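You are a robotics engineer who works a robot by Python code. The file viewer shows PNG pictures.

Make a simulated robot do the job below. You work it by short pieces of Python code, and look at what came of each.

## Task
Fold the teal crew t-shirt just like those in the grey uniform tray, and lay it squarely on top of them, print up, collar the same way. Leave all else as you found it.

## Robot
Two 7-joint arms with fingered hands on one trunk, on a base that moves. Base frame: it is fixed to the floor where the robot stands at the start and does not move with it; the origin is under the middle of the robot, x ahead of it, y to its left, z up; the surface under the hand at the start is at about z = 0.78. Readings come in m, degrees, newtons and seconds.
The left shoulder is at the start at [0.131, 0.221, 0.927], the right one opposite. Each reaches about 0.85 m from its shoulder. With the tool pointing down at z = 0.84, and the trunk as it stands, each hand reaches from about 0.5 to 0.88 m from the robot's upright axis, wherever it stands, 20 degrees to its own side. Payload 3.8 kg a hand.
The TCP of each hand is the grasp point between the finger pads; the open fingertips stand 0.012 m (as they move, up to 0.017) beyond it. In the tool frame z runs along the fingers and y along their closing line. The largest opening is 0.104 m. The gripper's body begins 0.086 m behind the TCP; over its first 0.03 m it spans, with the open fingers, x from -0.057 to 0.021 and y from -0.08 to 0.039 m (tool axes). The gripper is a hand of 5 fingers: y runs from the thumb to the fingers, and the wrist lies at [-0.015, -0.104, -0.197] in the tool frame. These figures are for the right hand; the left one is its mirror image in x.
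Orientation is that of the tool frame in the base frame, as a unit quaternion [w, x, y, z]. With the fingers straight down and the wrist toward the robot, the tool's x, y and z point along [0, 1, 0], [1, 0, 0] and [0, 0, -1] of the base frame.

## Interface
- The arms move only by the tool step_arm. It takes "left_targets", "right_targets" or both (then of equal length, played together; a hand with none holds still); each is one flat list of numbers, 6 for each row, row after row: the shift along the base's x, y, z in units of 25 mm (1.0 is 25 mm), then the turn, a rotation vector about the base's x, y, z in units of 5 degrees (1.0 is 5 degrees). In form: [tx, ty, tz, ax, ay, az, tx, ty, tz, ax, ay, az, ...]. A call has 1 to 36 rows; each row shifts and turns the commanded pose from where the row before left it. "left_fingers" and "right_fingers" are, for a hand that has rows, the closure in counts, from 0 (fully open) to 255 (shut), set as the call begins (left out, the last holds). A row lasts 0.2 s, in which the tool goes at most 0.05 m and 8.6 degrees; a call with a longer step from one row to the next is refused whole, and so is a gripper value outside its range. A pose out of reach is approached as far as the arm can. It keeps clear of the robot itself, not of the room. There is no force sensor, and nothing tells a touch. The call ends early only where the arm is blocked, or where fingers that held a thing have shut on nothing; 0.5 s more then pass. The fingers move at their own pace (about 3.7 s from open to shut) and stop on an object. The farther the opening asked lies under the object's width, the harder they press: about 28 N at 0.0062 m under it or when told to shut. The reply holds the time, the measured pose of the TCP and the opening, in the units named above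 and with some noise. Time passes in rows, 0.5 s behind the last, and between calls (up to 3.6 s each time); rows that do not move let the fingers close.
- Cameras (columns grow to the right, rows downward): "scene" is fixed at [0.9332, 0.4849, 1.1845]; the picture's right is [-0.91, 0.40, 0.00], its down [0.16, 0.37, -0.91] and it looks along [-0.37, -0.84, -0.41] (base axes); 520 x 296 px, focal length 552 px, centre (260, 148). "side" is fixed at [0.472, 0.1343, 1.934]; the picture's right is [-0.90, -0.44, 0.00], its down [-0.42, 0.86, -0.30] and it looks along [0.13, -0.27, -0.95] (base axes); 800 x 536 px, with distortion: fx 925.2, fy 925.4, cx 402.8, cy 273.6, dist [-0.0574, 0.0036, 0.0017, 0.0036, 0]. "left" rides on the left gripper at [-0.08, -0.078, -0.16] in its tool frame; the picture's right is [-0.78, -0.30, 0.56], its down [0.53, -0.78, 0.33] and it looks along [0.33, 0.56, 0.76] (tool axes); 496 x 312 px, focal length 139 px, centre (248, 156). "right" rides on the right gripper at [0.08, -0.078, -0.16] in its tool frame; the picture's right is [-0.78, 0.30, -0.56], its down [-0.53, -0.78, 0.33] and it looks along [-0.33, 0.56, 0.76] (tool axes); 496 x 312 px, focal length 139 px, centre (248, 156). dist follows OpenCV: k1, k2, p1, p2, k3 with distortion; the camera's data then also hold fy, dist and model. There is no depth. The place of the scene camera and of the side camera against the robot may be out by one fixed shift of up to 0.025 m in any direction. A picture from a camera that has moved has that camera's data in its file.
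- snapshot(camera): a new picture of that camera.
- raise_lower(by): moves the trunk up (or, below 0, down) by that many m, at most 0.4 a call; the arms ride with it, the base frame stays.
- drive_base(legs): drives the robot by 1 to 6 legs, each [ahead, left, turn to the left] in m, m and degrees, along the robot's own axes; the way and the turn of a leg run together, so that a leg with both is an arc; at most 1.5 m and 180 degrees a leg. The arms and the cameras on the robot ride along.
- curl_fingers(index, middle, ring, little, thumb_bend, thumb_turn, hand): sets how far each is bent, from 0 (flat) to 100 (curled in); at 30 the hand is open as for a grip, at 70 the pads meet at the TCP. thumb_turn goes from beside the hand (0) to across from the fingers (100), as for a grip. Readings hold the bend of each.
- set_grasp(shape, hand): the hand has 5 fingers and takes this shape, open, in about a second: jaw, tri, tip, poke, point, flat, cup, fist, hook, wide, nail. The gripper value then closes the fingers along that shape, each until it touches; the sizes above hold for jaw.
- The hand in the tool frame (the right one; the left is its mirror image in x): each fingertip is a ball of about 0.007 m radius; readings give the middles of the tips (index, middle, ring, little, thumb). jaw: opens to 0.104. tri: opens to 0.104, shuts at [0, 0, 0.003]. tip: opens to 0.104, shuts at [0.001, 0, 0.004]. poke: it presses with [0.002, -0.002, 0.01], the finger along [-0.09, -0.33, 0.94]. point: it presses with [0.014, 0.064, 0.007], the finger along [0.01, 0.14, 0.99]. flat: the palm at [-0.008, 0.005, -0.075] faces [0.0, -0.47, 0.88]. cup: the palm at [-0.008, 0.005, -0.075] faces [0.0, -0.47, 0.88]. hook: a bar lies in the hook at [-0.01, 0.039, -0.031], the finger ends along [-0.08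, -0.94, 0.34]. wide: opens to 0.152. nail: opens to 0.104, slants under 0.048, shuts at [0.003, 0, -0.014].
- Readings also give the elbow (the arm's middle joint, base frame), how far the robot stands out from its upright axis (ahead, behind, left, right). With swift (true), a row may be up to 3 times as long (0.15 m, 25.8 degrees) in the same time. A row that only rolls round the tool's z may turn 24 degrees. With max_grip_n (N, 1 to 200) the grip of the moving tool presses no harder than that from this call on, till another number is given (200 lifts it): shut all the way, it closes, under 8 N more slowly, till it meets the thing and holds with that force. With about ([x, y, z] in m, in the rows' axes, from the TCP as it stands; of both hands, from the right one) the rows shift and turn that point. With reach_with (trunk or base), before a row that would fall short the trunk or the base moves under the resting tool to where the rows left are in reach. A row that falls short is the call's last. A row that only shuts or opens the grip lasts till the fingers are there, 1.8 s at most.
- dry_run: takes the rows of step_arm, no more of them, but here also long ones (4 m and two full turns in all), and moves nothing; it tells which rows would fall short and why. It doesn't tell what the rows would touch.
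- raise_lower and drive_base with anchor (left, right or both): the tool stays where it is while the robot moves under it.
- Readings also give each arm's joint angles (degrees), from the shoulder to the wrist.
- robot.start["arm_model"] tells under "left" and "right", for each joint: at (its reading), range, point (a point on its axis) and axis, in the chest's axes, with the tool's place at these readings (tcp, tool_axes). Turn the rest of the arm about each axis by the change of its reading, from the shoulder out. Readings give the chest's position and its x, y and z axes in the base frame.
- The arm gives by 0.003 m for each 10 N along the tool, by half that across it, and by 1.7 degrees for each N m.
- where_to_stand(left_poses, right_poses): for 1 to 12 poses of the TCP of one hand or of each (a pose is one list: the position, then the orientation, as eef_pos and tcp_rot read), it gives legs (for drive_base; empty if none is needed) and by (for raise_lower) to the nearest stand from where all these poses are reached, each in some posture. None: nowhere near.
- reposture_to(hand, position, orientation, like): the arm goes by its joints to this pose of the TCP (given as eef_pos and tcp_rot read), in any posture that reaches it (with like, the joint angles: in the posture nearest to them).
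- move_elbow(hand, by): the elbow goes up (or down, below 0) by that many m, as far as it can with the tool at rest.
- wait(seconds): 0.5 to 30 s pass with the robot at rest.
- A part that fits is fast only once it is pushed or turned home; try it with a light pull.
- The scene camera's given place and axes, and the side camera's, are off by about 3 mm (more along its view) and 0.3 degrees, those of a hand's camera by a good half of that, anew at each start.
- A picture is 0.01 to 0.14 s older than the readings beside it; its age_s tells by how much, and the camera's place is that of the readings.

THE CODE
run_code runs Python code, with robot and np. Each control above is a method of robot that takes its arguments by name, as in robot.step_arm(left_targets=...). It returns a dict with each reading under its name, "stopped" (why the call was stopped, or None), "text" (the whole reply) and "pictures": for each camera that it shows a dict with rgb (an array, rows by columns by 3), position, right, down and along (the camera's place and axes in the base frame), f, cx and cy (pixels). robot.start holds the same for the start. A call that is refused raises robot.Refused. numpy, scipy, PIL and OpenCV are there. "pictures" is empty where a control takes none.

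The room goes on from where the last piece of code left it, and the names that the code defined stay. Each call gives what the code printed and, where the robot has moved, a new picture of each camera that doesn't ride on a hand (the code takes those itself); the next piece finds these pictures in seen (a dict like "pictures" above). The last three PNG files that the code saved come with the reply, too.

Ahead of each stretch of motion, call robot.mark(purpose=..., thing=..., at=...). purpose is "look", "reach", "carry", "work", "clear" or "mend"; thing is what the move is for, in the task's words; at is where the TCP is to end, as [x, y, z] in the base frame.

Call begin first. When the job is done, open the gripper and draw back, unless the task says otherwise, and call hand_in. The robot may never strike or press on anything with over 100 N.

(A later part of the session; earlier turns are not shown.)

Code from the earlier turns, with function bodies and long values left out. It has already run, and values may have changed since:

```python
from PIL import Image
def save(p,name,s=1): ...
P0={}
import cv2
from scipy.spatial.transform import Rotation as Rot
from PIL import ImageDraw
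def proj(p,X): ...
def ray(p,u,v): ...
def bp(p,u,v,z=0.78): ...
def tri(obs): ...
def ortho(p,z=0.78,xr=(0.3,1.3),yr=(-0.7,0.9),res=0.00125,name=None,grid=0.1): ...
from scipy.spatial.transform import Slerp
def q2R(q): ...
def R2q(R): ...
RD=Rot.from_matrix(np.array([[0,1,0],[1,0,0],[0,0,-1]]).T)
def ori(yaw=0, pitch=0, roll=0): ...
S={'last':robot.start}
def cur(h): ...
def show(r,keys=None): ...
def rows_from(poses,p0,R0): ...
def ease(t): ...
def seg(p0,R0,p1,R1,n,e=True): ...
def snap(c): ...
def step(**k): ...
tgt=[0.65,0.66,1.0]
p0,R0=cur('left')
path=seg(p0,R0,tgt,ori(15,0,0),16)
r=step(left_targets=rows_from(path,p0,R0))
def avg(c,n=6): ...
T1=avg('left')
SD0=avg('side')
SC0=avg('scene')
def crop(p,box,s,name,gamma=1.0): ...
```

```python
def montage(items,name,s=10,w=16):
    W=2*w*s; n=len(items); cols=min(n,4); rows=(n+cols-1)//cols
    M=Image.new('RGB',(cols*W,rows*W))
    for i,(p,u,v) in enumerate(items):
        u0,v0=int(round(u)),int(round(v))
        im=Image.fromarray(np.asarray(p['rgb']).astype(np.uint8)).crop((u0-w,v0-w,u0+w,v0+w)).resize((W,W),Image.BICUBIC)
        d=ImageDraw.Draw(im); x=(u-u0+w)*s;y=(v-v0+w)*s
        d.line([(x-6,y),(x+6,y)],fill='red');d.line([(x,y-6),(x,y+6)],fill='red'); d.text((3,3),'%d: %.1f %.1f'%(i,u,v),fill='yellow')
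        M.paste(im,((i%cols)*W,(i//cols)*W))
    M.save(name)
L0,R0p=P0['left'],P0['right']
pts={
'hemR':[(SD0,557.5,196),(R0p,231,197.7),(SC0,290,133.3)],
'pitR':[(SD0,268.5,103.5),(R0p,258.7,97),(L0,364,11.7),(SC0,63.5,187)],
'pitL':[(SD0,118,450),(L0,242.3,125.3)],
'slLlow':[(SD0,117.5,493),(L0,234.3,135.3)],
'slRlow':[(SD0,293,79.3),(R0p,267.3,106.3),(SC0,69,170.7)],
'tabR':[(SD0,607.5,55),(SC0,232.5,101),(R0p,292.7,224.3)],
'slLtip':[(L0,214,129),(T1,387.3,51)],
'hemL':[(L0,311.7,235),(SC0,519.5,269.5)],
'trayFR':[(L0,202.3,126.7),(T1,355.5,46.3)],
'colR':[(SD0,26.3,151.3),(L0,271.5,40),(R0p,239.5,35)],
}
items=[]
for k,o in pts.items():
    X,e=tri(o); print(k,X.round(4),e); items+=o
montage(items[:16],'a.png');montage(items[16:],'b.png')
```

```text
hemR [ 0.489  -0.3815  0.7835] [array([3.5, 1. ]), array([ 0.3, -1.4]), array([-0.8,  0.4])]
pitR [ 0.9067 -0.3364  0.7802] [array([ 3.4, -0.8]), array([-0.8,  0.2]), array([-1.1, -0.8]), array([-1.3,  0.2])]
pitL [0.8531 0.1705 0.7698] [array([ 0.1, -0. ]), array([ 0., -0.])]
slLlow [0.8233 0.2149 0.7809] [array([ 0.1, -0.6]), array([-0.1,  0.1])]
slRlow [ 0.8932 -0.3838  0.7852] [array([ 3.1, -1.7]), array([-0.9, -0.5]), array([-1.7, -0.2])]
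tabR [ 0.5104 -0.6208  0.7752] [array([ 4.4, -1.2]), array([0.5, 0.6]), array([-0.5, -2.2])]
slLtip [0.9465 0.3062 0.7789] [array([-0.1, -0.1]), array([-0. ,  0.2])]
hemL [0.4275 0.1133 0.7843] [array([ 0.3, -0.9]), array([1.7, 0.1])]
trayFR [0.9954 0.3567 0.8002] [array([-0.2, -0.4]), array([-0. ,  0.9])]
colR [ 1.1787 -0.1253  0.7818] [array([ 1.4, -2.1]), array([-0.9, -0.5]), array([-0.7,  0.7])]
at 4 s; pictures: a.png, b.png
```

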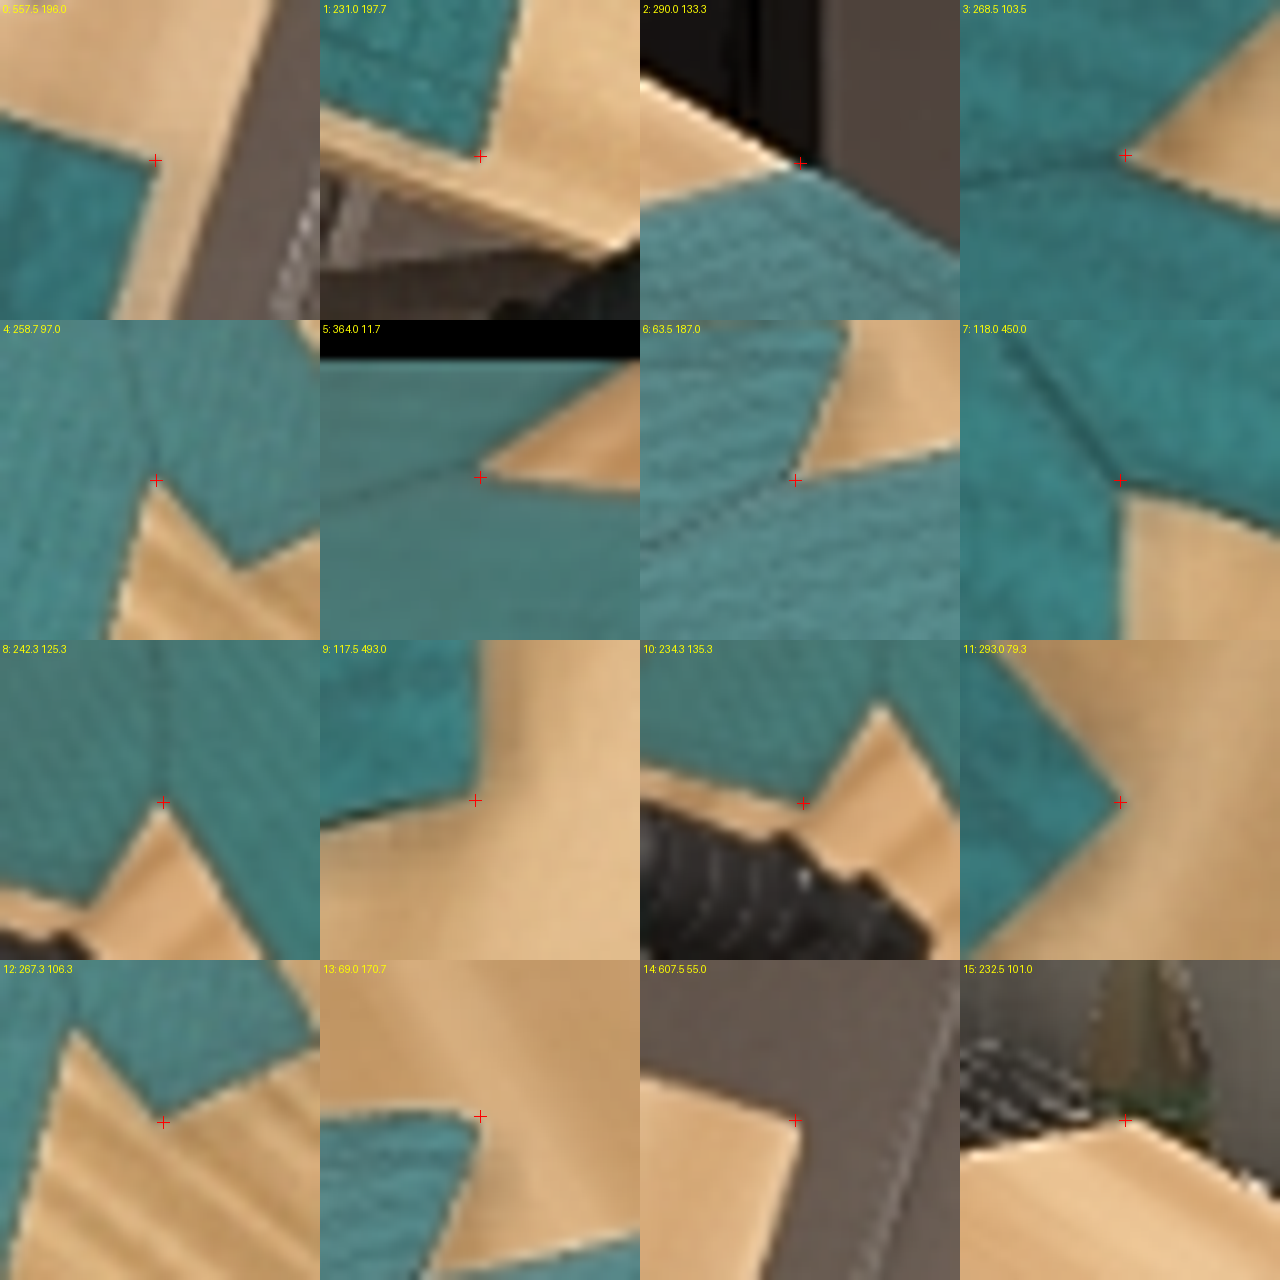

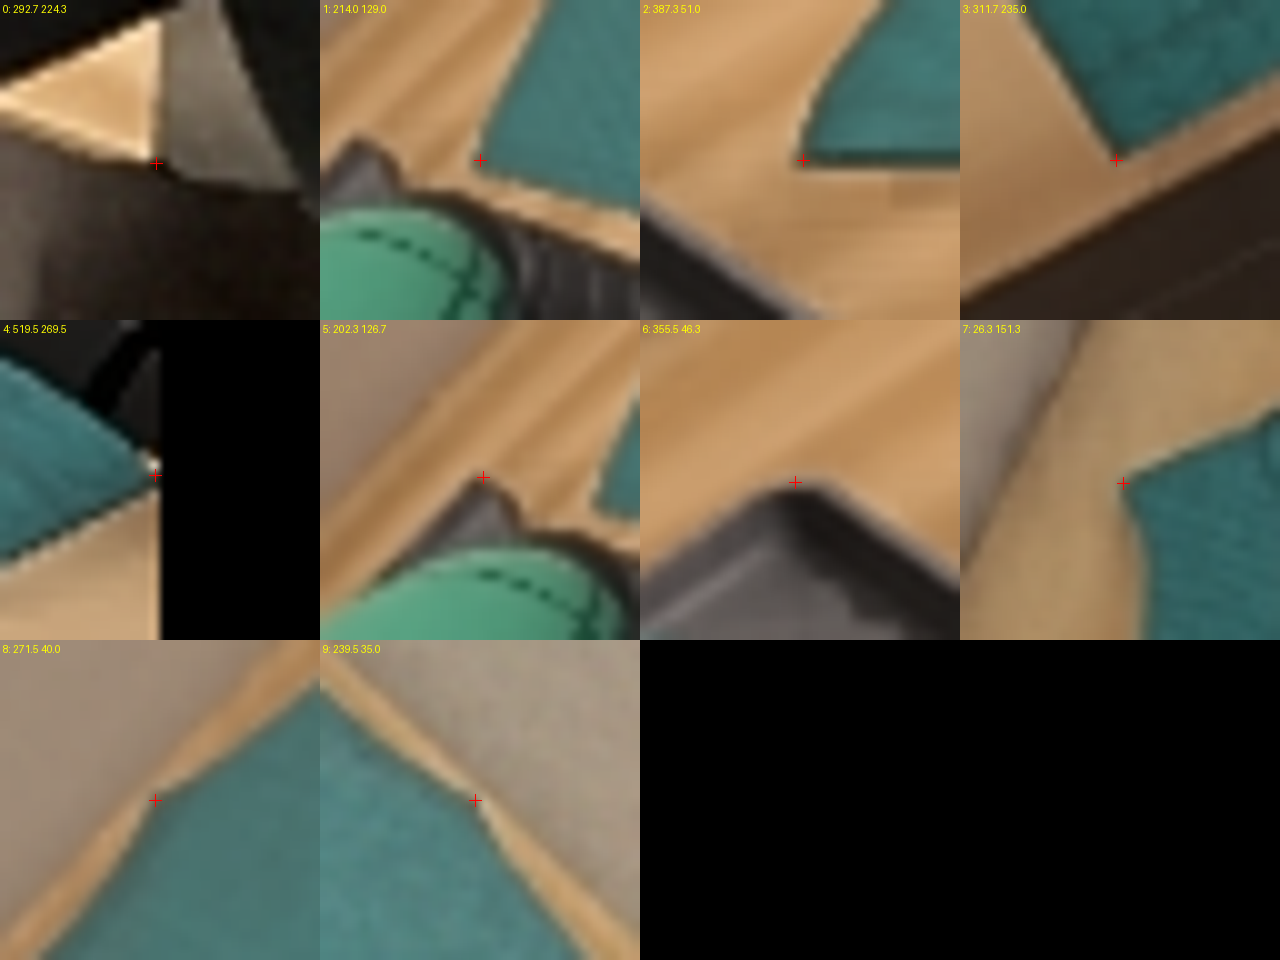

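```python
TH=7.07; H=np.array([0.458,-0.134,0]); RS=Rot.from_euler('z',TH,degrees=True)
def W(u,v,z=0.783): return H+RS.apply([u,v,z])
def UV(X): return RS.inv().apply(np.asarray(X,float)-H)
def fixside(p):
    p=dict(p); p['position']=np.asarray(p['position'])+np.array([-0.004,-0.003,0]); return p
def orthoS(p,z=0.783,ur=(-0.12,0.8),vr=(-0.55,0.55),res=0.001,name=None,grid=0.05,gamma=1.0):
    us=np.arange(ur[1],ur[0],-res); vs=np.arange(vr[1],vr[0],-res)
    V,U=np.meshgrid(vs,us)
    X=H+RS.apply(np.stack([U,V,np.full_like(U,z)],-1).reshape(-1,3))
    uv=np.nan_to_num(proj(p,X),nan=-100).astype(np.float32).reshape(U.shape+(2,))
    src=(np.clip(np.asarray(p['rgb'],float)/255,0,1)**gamma*255).astype(np.uint8)
    im=Image.fromarray(cv2.remap(src,uv[...,0]-0.5,uv[...,1]-0.5,cv2.INTER_CUBIC))
    if grid:
        d=ImageDraw.Draw(im,'RGBA')
        for x in np.arange(np.ceil(ur[0]/grid)*grid,ur[1],grid):
            r=(ur[1]-x)/res; d.line([(0,r),(im.width,r)],fill=(255,255,255,45)); d.text((2,r),'%.2f'%x,fill=(255,255,0,255))
        for y in np.arange(np.ceil(vr[0]/grid)*grid,vr[1],grid):
            c=(vr[1]-y)/res; d.line([(c,0),(c,im.height)],fill=(255,255,255,45)); d.text((c+2,2),'%.2f'%y,fill=(255,255,0,255))
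    if name: im.save(name)
    return im
orthoS(fixside(SD0),name='a.png')
orthoS(T1,z=0.80,ur=(0.05,0.75),vr=(0.3,0.9),res=0.0006,name='b.png',gamma=0.75)
for px in [(622,530),(660,445),(690,410),(720,400),(740,355)]:
    print(px,[bp(SD0,*px,z).round(3) for z in (0.9,1.0,1.1,1.3)])
print('base', [bp(SD0,575,500,z).round(3) for z in (0.2,0.3,0.4)], [bp(R0p,320/3,800/3,z).round(3) for z in (0.2,0.3,0.4)])
crop(SD0,(440,300,800,536),3,'c.png',0.7)
```

```text
(622, 530) [array([ 0.275, -0.002,  0.9  ]), array([0.294, 0.011, 1.   ]), array([0.313, 0.024, 1.1  ]), array([0.351, 0.051, 1.3  ])]
(660, 445) [array([ 0.272, -0.105,  0.9  ]), array([ 0.291, -0.082,  1.   ]), array([ 0.31 , -0.059,  1.1  ]), array([ 0.349, -0.013,  1.3  ])]
(690, 410) [array([ 0.256, -0.156,  0.9  ]), array([ 0.276, -0.128,  1.   ]), array([ 0.297, -0.1  ,  1.1  ]), array([ 0.339, -0.044,  1.3  ])]
(720, 400) [array([ 0.229, -0.182,  0.9  ]), array([ 0.252, -0.151,  1.   ]), array([ 0.276, -0.121,  1.1  ]), array([ 0.323, -0.06 ,  1.3  ])]
(740, 355) [array([ 0.226, -0.241,  0.9  ]), array([ 0.25 , -0.205,  1.   ]), array([ 0.274, -0.168,  1.1  ]), array([ 0.321, -0.096,  1.3  ])]
base [array([ 0.239, -0.106,  0.2  ]), array([ 0.253, -0.092,  0.3  ]), array([ 0.266, -0.078,  0.4  ])] [array([ 0.179, -0.221,  0.2  ]), array([ 0.201, -0.223,  0.3  ]), array([ 0.223, -0.225,  0.4  ])]
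at 4 s; pictures: a.png, b.png, c.png
```

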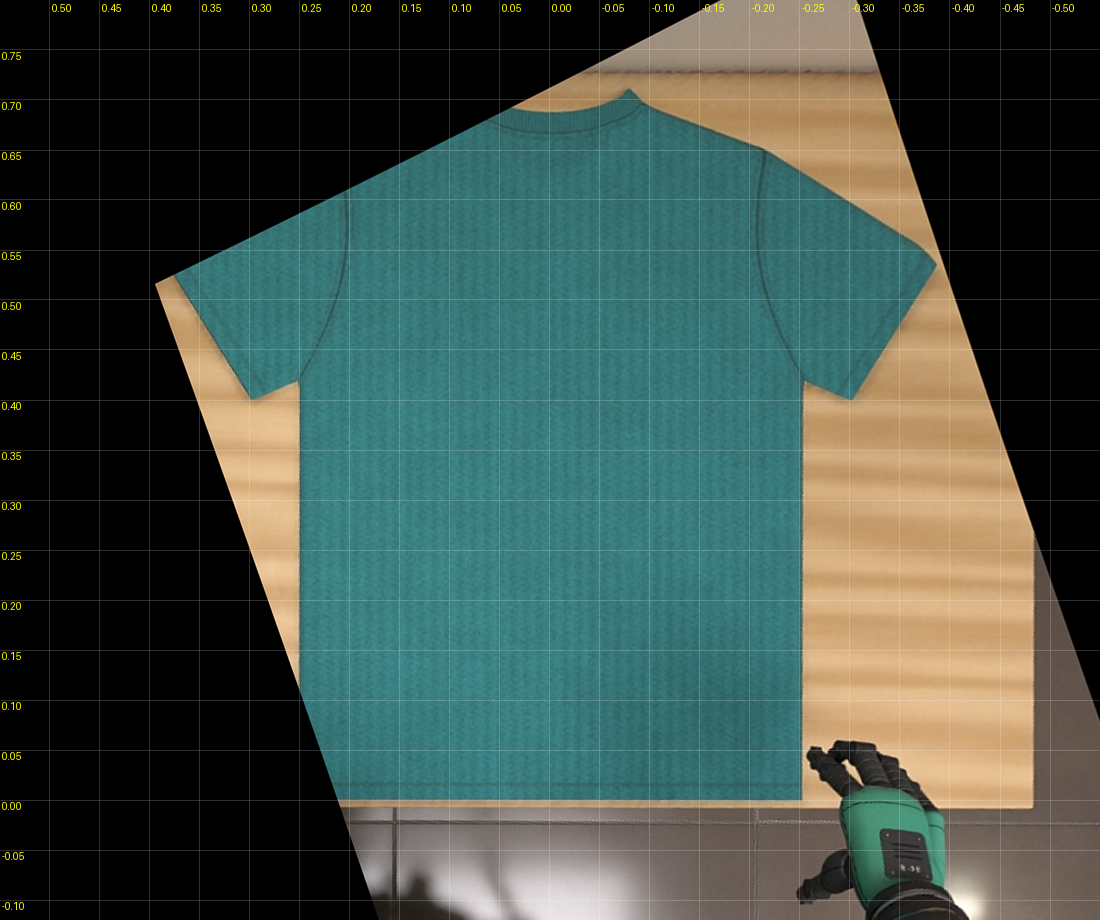

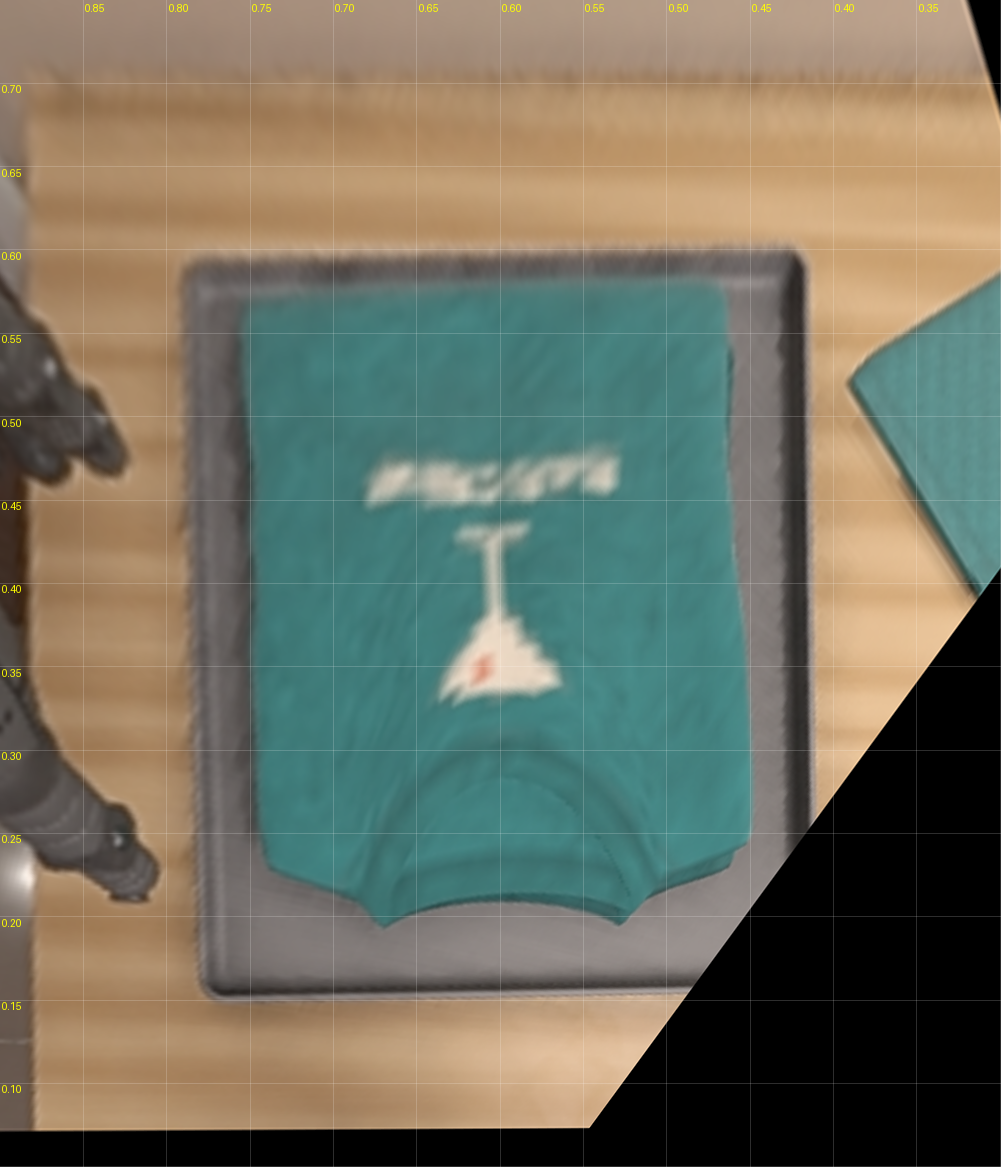

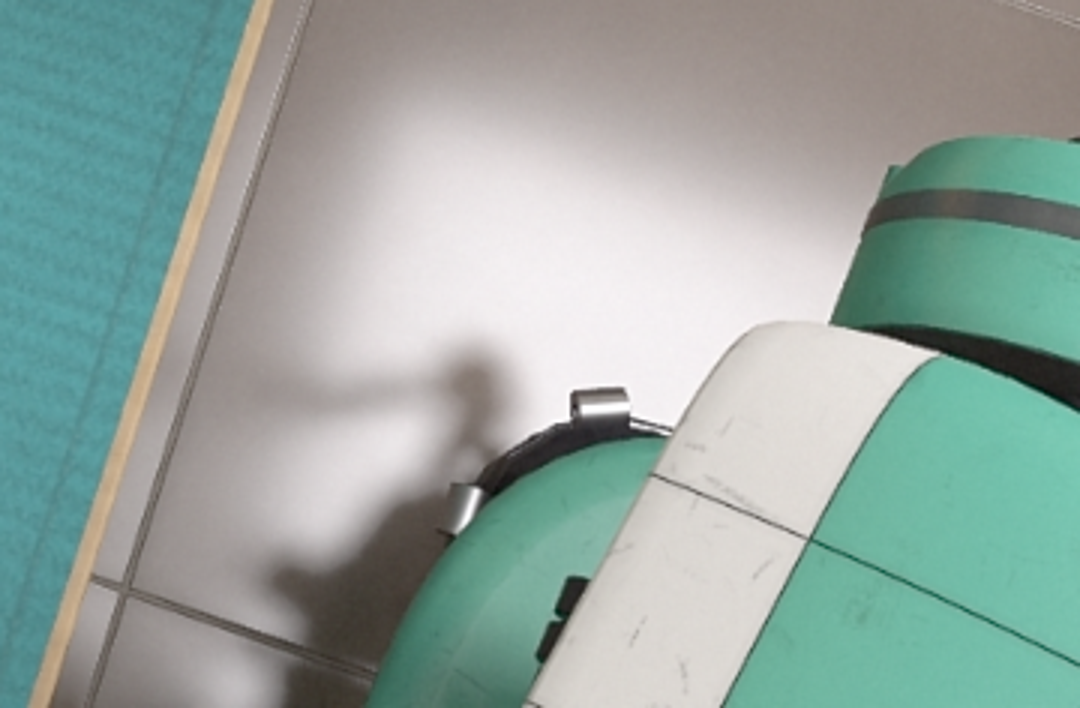

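```python
from scipy.optimize import least_squares
AM=robot.start['arm_model']
def rod(a,t):
    K=np.array([[0,-a[2],a[1]],[a[2],0,-a[0]],[-a[1],a[0],0]]); return np.eye(3)+np.sin(t)*K+(1-np.cos(t))*K@K
MM={}
for h in AM:
    m=AM[h]; ax=np.array(m['axis']); ax/=np.linalg.norm(ax,axis=1)[:,None]
    MM[h]=dict(at=np.radians(m['at']),ax=ax,pt=np.array(m['point']),tcp=np.array(m['tcp']),R=Rot.from_matrix(np.array(m['tool_axes']).T).as_matrix(),lo=np.radians(np.array(m['range'])[:,0]),hi=np.radians(np.array(m['range'])[:,1]))
def fk(h,q,jac=False):
    m=MM[h]; R=np.eye(3); t=np.zeros(3); P=[];A=[]
    for i in range(7):
        P.append(R@m['pt'][i]+t); A.append(R@m['ax'][i])
        Ri=rod(m['ax'][i],q[i]-m['at'][i]); ti=m['pt'][i]-Ri@m['pt'][i]
        t=R@ti+t; R=R@Ri
    p=R@m['tcp']+t; Rt=R@m['R']; P=np.array(P);A=np.array(A)
    if jac: return p,Rt,P,np.vstack([np.cross(A,p-P).T,A.T])
    return p,Rt,P
def chest(bx,by,hd,cx=0.0947,cz=0.944,pitch=25.4):
    Rz=Rot.from_euler('z',hd,degrees=True)
    return np.array([bx,by,0])+Rz.apply([cx,0,cz]), (Rz*Rot.from_euler('y',pitch,degrees=True)).as_matrix()
def chest_now():
    r=S['last']; return np.array(r['chest position']), np.array(r['chest axes']).T
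def ik(h,C,p,R,q0,iters=40,center=0.0):
    m=MM[h]; pc=C[1].T@(np.asarray(p)-C[0]); Rc=C[1].T@R.as_matrix(); q=np.array(q0,float)
    mg=np.radians(3)
    for it in range(iters):
        pp,RR,P,J=fk(h,q,True)
        e=np.r_[pc-pp,0.25*Rot.from_matrix(Rc@RR.T).as_rotvec()]; J=J.copy(); J[3:]*=0.25
        if np.linalg.norm(e)<2e-4 and (center==0 or it>3): break
        mid=(m['lo']+m['hi'])/2; hw=(m['hi']-m['lo'])/2; s=(q-mid)/hw
        w=np.ones(7)
        for k in range(3):
            Jw=J*w
            Ji=Jw.T@np.linalg.inv(Jw@Jw.T+1e-4*np.eye(6))
            dq=Ji@e
            if center and it<8: dq+= w*((np.eye(7)-Ji@Jw)@(-center*s**7))
            bad=((q+dq>m['hi']-mg)&(dq>0)|(q+dq<m['lo']+mg)&(dq<0))&(w>0)
            if not bad.any(): break
            w[bad]=0
        dq*=min(1,0.3/max(1e-9,np.abs(dq).max()))
        q=np.clip(q+dq,m['lo']+mg,m['hi']-mg)
    pp,RR,P=fk(h,q)
    err=np.linalg.norm(np.r_[pc-pp,0.25*Rot.from_matrix(Rc@RR.T).as_rotvec()])
    return q,err,(C[1]@P.T).T+C[0]
def qnow(h): return np.radians(S['last'][h+'_joint angles'])
for h in ['left','right']:
    C=chest_now(); p,R,P=fk(h,qnow(h)); print(h,(C[1]@p+C[0]).round(4),cur(h)[0],'\n',((C[1]@P.T).T+C[0]).round(3))
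    for e in [2,11,30,60,90,120,144]:
        q=qnow(h).copy(); q[3]=np.radians(e); P=fk(h,q)[2]; print(e,np.linalg.norm(P[5]-P[1]).round(3),end='; ')
    print()
print('knee',tri([(SC0,510,245),(L0,1400/3,880/3)]))
print(UV([0,0,0]))
```

```text
left [0.6393 0.6222 0.999 ] [0.6395 0.6224 0.9985] 
 [[0.13  0.152 0.928]
 [0.13  0.221 0.928]
 [0.184 0.283 0.96 ]
 [0.321 0.406 1.054]
 [0.383 0.488 1.089]
 [0.534 0.611 1.196]
 [0.567 0.619 1.152]]
2 0.621; 11 0.623; 30 0.614; 60 0.567; 90 0.481; 120 0.363; 144 0.25; 
right [ 0.459  -0.3194  0.9539] [ 0.4593 -0.3197  0.9539] 
 [[ 0.13  -0.152  0.928]
 [ 0.13  -0.221  0.928]
 [ 0.11  -0.302  0.955]
 [ 0.088 -0.491  1.036]
 [ 0.179 -0.456  1.085]
 [ 0.354 -0.334  1.151]
 [ 0.387 -0.335  1.107]]
2 0.621; 11 0.623; 30 0.614; 60 0.567; 90 0.481; 120 0.363; 144 0.25; 
knee (array([ 0.26586157, -0.0474009 ,  0.6788952 ]), [array([-6.8, -1.1]), array([-1. ,  6.3])])
[-0.43802463  0.18935263  0.        ]
at 4 s; pictures: none, as the robot has not moved
```

```python
crop(L0,(320,230,496,312),7,'a.png',0.5)
crop(R0p,(0,200,176,312),7,'b.png',0.5)
crop(SC0,(420,0,520,296),4,'c.png',0.55)
```

```text
at 4 s; pictures: a.png, b.png, c.png
```

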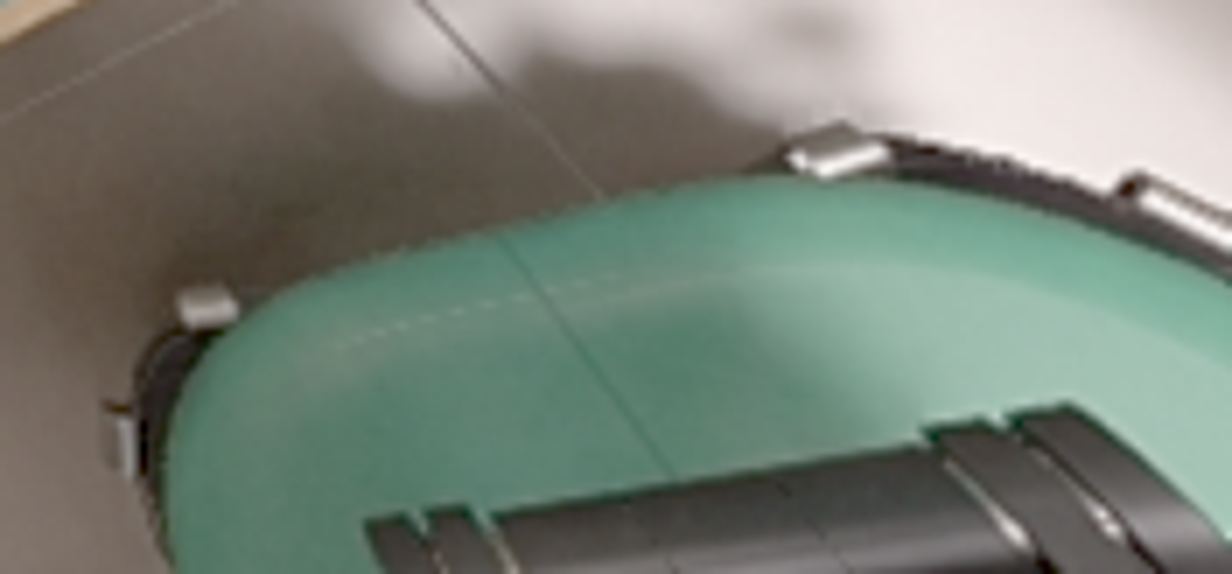

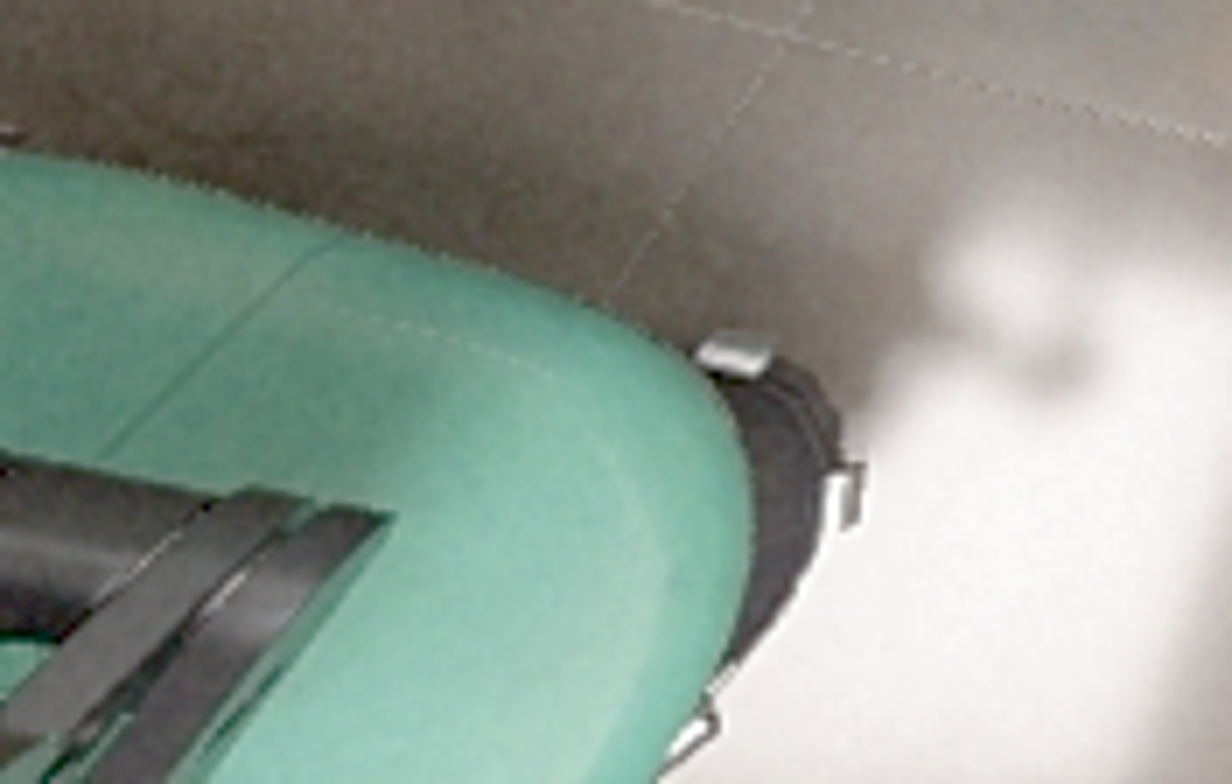

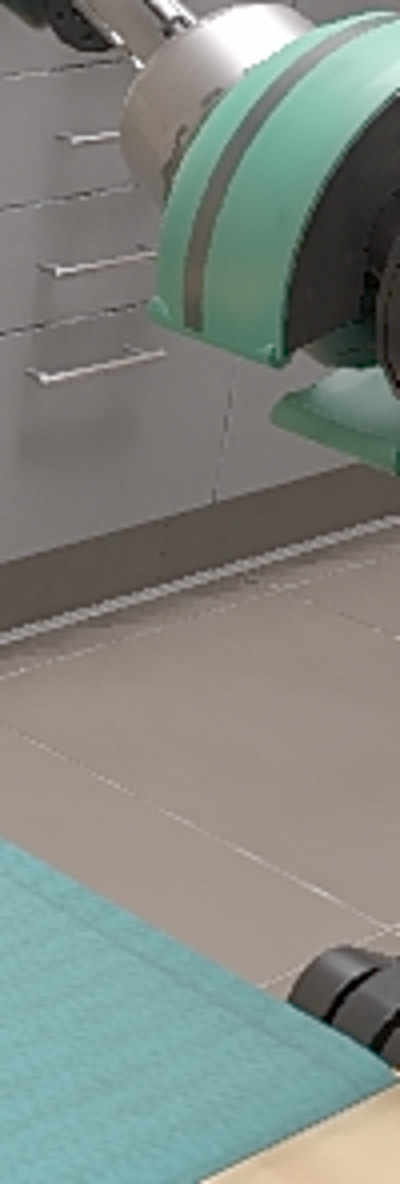

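```python
obs=[(L0,320+1065/7,230+403/7),(L0,320+365/7,230+522/7),(R0p,395/7,200+512/7),(fixside(SD0),440+567/3,300+578/3),(SC0,420+385/4,957/4),(SC0,420+345/4,945/4)]
def res(x):
    o=[]
    for p,u,v in obs:
        d=ray(p,u,v)[[0,2]]; d/=np.linalg.norm(d); c=x[:2]-np.asarray(p['position'])[[0,2]]
        o.append(abs(c[0]*d[1]-c[1]*d[0])-x[2])
    return o
s=least_squares(res,[0.22,0.62,0.04]); print(s.x,s.fun)
print(tri([obs[0],obs[2],obs[3]]))
crop(R0p,(0,100,300,240),5,'b.png',0.55)
crop(L0,(140,120,496,312),4,'a.png',0.55)
```

```text
[0.08179927 0.42846941 0.10926982] [ 0.00030456  0.00025729 -0.00066822  0.0001008   0.00314911 -0.00314355]
(array([ 0.18895891, -0.12676168,  0.40614936]), [array([1.4, 0.2]), array([ 0.4, -0.2]), array([-0.6,  1.3])])
at 4 s; pictures: b.png, a.png
```

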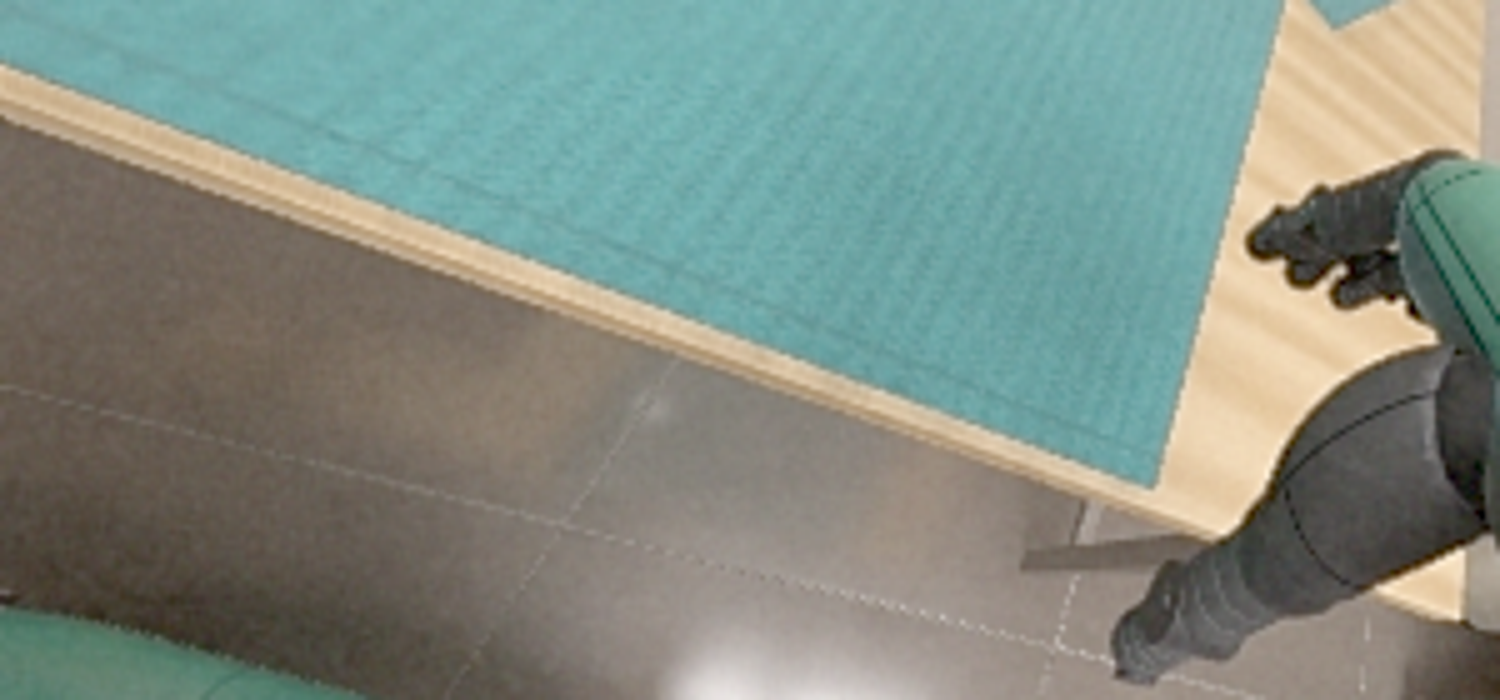

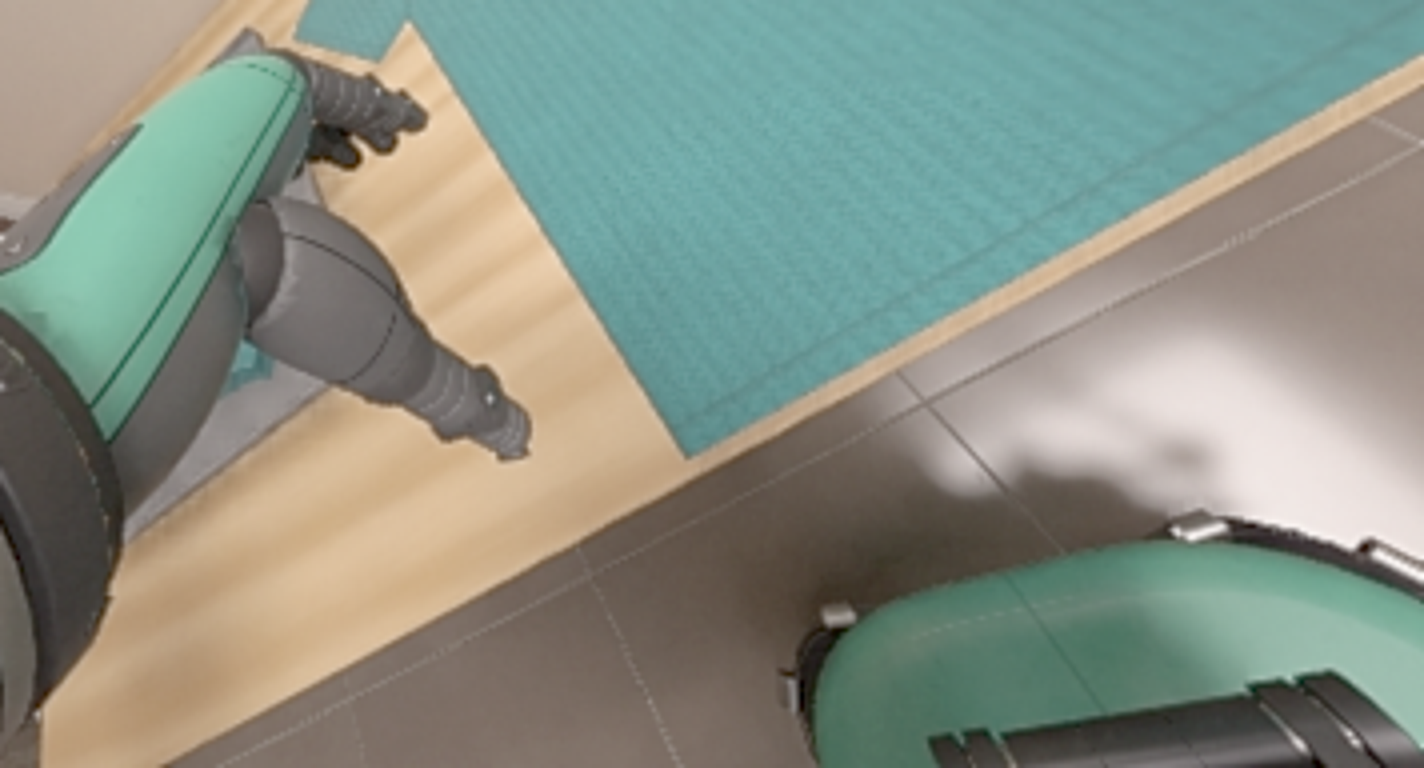

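```python
for y in (-0.10,-0.13,-0.16):
    d=ray(SC0,488,104); o=SC0['position']; X=o+d*(y-o[1])/d[1]; C=chest(0,0,0); print('chest corner',X.round(3),(C[1].T@(X-C[0])).round(3))
def hori(h,psi,phi=0,pitch=0):
    # shirt-frame orientation: psi heading thumb->fingers; phi leans the wrist toward the index side; pitch>0 leans the wrist back along -psi
    s=1 if h=='right' else -1
    return Rot.from_euler('z',psi,degrees=True)*Rot.from_euler('y',-pitch,degrees=True)*Rot.from_euler('x',-s*phi,degrees=True)*RD
def wrist(h,p,R): return np.asarray(p)+R.apply([-0.015 if h=='right' else 0.015,-0.104,-0.197])
def camp(h,p,R): return np.asarray(p)+R.apply([0.08 if h=='right' else -0.08,-0.078,-0.16])
print(wrist('right',[0,0,0],hori('right',61,28)).round(3),wrist('left',[0,0,0],hori('left',-61,28)).round(3))
rng=np.random.default_rng(0)
def sols(h,C,p,R,n=25):
    m=MM[h]; out=[]
    for i in range(n):
        q,e,P=ik(h,C,p,R,rng.uniform(m['lo'],m['hi']),iters=60,center=0.3)
        if e<1e-3: out.append((q,P))
    return out
C=chest(-0.37,0.0,10)
for h,p,R in [('right',[0.515,-0.36,0.79],hori('right',61,28)),('right',[0.515,0.06,0.81],hori('right',70,40)),('left',[0.035,-0.235,0.79],hori('left',-90,0)),('left',[0.035,-0.05,0.80],hori('left',-90,0))]:
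    print(h,p,'wrist',wrist(h,p,R).round(3),'cam in chest',(C[1].T@(camp(h,p,R)-C[0])).round(3))
    for q,P in sols(h,C,p,R): print('   ',np.degrees(q).round(0),P[3].round(2))
```

```text
chest corner [ 0.296 -0.1    0.906] [ 0.198 -0.1    0.052]
chest corner [ 0.264 -0.13   0.892] [ 0.175 -0.13   0.026]
chest corner [ 0.231 -0.16   0.878] [ 0.152 -0.16  -0.001]
[-0.12  -0.053  0.181] [-0.12   0.053  0.181]
right [0.515, -0.36, 0.79] wrist [ 0.395 -0.413  0.971] cam in chest [ 0.52  -0.477  0.191]
right [0.515, 0.06, 0.81] wrist [0.371 0.002 0.971] cam in chest [ 0.575 -0.08   0.203]
    [ 103.    1.  -31.   36. -146.   56.  124.] [ 0.08 -0.13  0.89]
    [102.  -3. -20.  36.  25. -58. -60.] [ 0.08 -0.12  0.88]
    [ 125.    9. -106.   36.  100.  -37.  -45.] [ 0.09 -0.16  0.97]
    [ 113.    9.  -70.   36. -114.   48.  133.] [ 0.09 -0.16  0.93]
left [0.035, -0.235, 0.79] wrist [ 0.05  -0.131  0.987] cam in chest [ 0.176 -0.211  0.09 ]
    [ 98. -19. -68.  84.  72. -78.  -5.] [-0.    0.17  0.86]
    [ 149.  -16. -106.   84.  -42.   36.  162.] [-0.03  0.18  1.07]
    [ 97. -19. -67.  84.  71. -79.  -5.] [-0.01  0.17  0.85]
    [ 156.  -18. -111.   84.  -26.   32.  153.] [-0.05  0.16  1.1 ]
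    [100. -18. -69.  84.  74. -77.  -4.] [-0.    0.17  0.86]
left [0.035, -0.05, 0.8] wrist [0.05  0.054 0.997] cam in chest [ 0.201 -0.029  0.113]
    [ 142.   22. -102.  115.  -57.   43.  162.] [-0.04  0.37  1.05]
    [124.  23. -86. 115. 106. -57.  -9.] [-0.02  0.37  0.97]
    [133.  23. -94. 115. -66.  50. 167.] [-0.03  0.37  1.01]
    [ 93.  14. -59. 115.  84. -84.  -7.] [-0.02  0.33  0.83]
    [ 150.   20. -109.  115.  -46.   37.  156.] [-0.06  0.35  1.08]
at 4 s; pictures: none, as the robot has not moved
```

```python
robot.mark(purpose='reach',thing='teal t-shirt, right hem corner',at=[float(x) for x in W(0.035,-0.235,0.79)])
p0,R0=cur('left')
path=seg(p0,R0,[0.55,0.48,0.95],ori(15,0,0),6)
r=step(left_targets=rows_from(path,p0,R0)); print(r['left_eef_pos'],r['left_tcp_rot'])
T2=avg('left',4); save(T2,'l1.png',3)
r=robot.raise_lower(by=0.18); S['last']=r; print(r['text'])
T3=avg('left',4); save(T3,'l2.png',3)
```

```text
[0.55, 0.4805, 0.9502] [0.003, 0.605, 0.796, 0.004]
time: 9.0
left_eef_pos: [0.5509, 0.4809, 1.1284]
left_tcp_rot: [0.0, 0.606, 0.795, 0.001]
left_gripper_width: 0.1037
left_shape: jaw
left_bend: [30.0, 30.0, 30.0, 30.0, 30.0, 97.0]
left_fingertips: [[-0.0061, 0.0589, 0.0029], [0.0115, 0.0584, 0.0046], [0.0283, 0.0599, 0.0006], [0.0427, 0.0568, -0.0194], [0.0001, -0.0591, 0.0016]]
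left_joint angles: [81.2, 67.5, -35.5, 84.8, 62.8, -93.0, 19.9]
left_elbow: [0.18, 0.4839, 1.1311]
right_eef_pos: [0.4603, -0.3191, 1.132]
right_tcp_rot: [0.0, 0.708, 0.706, 0.004]
right_gripper_width: 0.1037
right_shape: jaw
right_bend: [30.0, 30.0, 30.0, 30.0, 30.0, 97.0]
right_fingertips: [[0.0062, 0.058, 0.0022], [-0.0116, 0.0595, 0.0048], [-0.0276, 0.0592, 0.0003], [-0.0432, 0.0564, -0.0188], [-0.0006, -0.0582, 0.002]]
right_joint angles: [15.1, 115.0, 14.6, 117.9, -78.1, 64.5, -144.7]
right_elbow: [0.064, -0.4831, 1.2779]
trunk travel left (down, up): [-0.223, 0.233]
robot x, y, heading: [-0.0046, 0.0027, 0.1]
stands out: [0.62, 0.32, 0.55, 0.56]
chest position: [0.0121, -0.0001, 1.151]
chest axes: [[0.9897, 0.0001, -0.143], [-0.0001, 1.0, 0.0], [0.143, 0.0, 0.9897]]
at 9 s; pictures: scene, side, l1.png, l2.png
```

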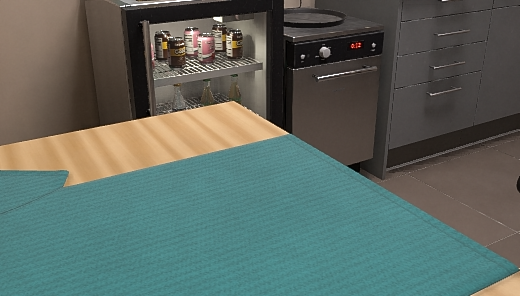

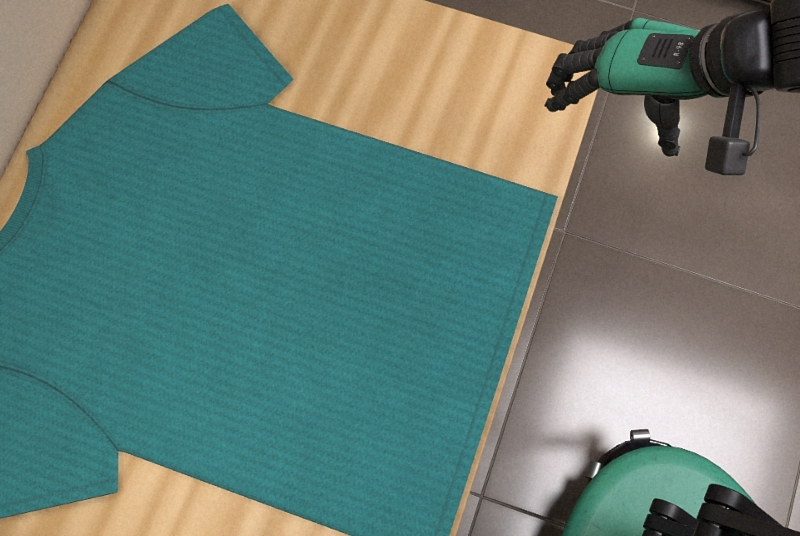

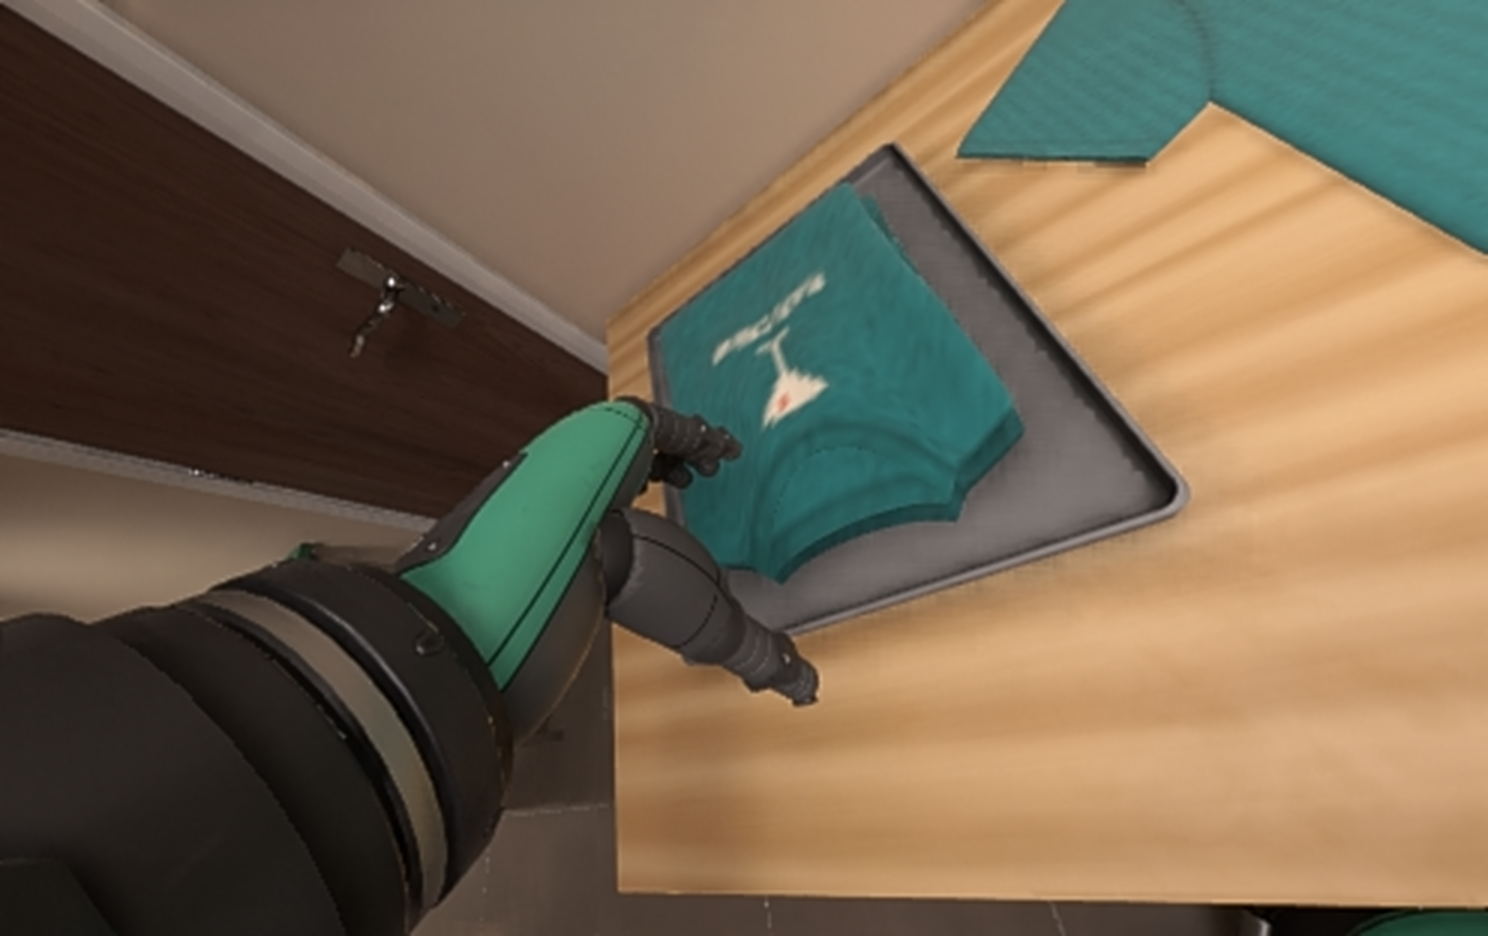

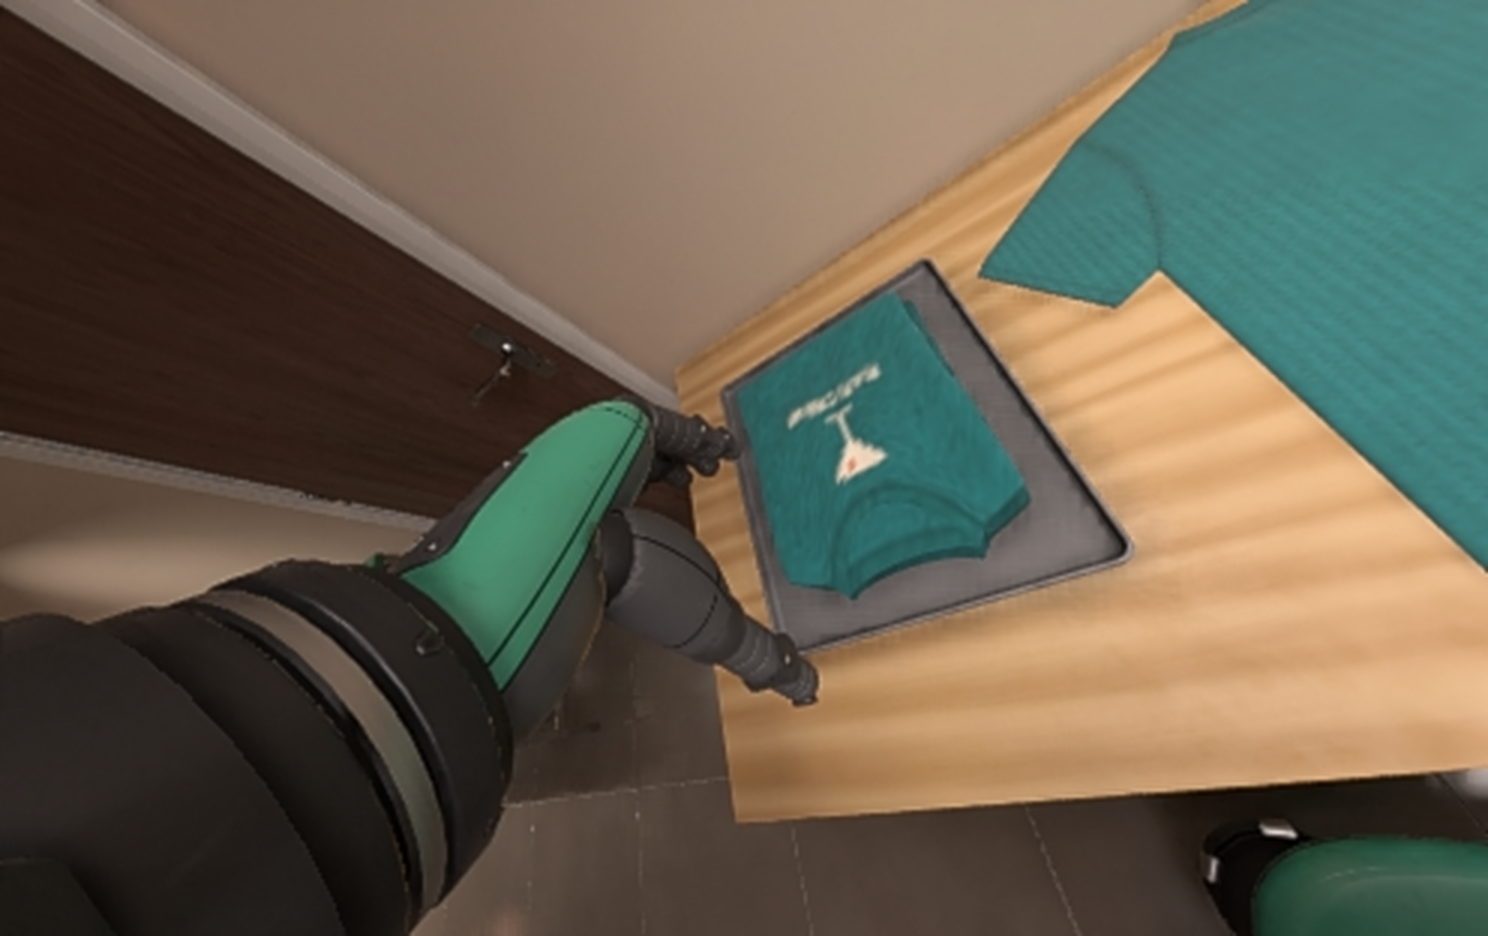

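```python
def g(p,z,ur,vr,res=0.002): return np.asarray(orthoS(p,z,ur,vr,res,grid=0),float)
for nm,ur,vr in [('print',(0.31,0.5),(0.51,0.7)),('sleeve',(0.38,0.56),(0.24,0.40)),('trayNR',(0.13,0.2),(0.39,0.47))]:
    for a,b,n in [(T1,T2,'12'),(T1,T3,'13'),(T2,T3,'23')]:
        sc=[]
        zs=np.arange(0.76,0.85,0.002)
        for z in zs:
            A=g(a,z,ur,vr)[...,0];B=g(b,z,ur,vr)[...,0]
            sc.append(np.corrcoef(A.ravel(),B.ravel())[0,1])
        print(nm,n,zs[np.nanargmax(sc)].round(3),np.nanmax(sc).round(3))
for k,o in {'nearR':[(T1,466,159.5),(T2,1013/3,404/3),(T3,1025/3,483/3)],'farR':[(T1,343,62),(T2,849/3,183/3),(T3,897/3,293/3)],'farL':[(T1,258,121),(T2,659/3,333/3),(T3,735/3,393/3)],'olive':[(T1,328.4,151),(T2,783/3,401/3),(T3,851/3,465/3)],'tabL':[(T2,618/3,891/3),(T3,736/3,822/3)]}.items():
    X,e=tri(o); print(k,UV(X).round(3),e)
ims=[orthoS(p,0.81,(0.1,0.65),(0.38,0.82),0.0008,gamma=0.7) for p in (T1,T2,T3)]
M=Image.new('RGB',(sum(i.width for i in ims),ims[0].height)); x=0
for i in ims: M.paste(i,(x,0)); x+=i.width
M.save('a.png')
crop(T2,(200,40,400,220),6,'b.png',0.65)
```

```text
print 12 0.818 0.985
print 13 0.82 0.97
print 23 0.814 0.99
sleeve 12 0.808 0.806
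sleeve 13 0.81 0.717
sleeve 23 0.778 0.99
numpy/lib/_function_base_impl.py:3065: RuntimeWarning: invalid value encountered in divide
  c /= stddev[:, None]
numpy/lib/_function_base_impl.py:3066: RuntimeWarning: invalid value encountered in divide
  c /= stddev[None, :]
trayNR 12 0.83 -0.023
trayNR 13 0.83 -0.021
trayNR 23 0.8 0.947
nearR [0.245 0.46  0.818] [array([ 0., -2.]), array([-0.1,  0.2]), array([0. , 0.9])]
farR [0.55  0.475 0.823] [array([-0. , -0.1]), array([ 0.2, -0.1]), array([-0.1,  0.1])]
farL [0.546 0.748 0.82 ] [array([-0.6, -1. ]), array([ 0.1, -0.1]), array([0.3, 0.8])]
olive [0.342 0.612 0.82 ] [array([-0.1, -0.7]), array([-0.2,  0.1]), array([0.2, 0.3])]
tabL [-0.004  0.895  0.776] [array([-0.1, -0.8]), array([0.2, 0.5])]
at 9 s; pictures: a.png, b.png
```

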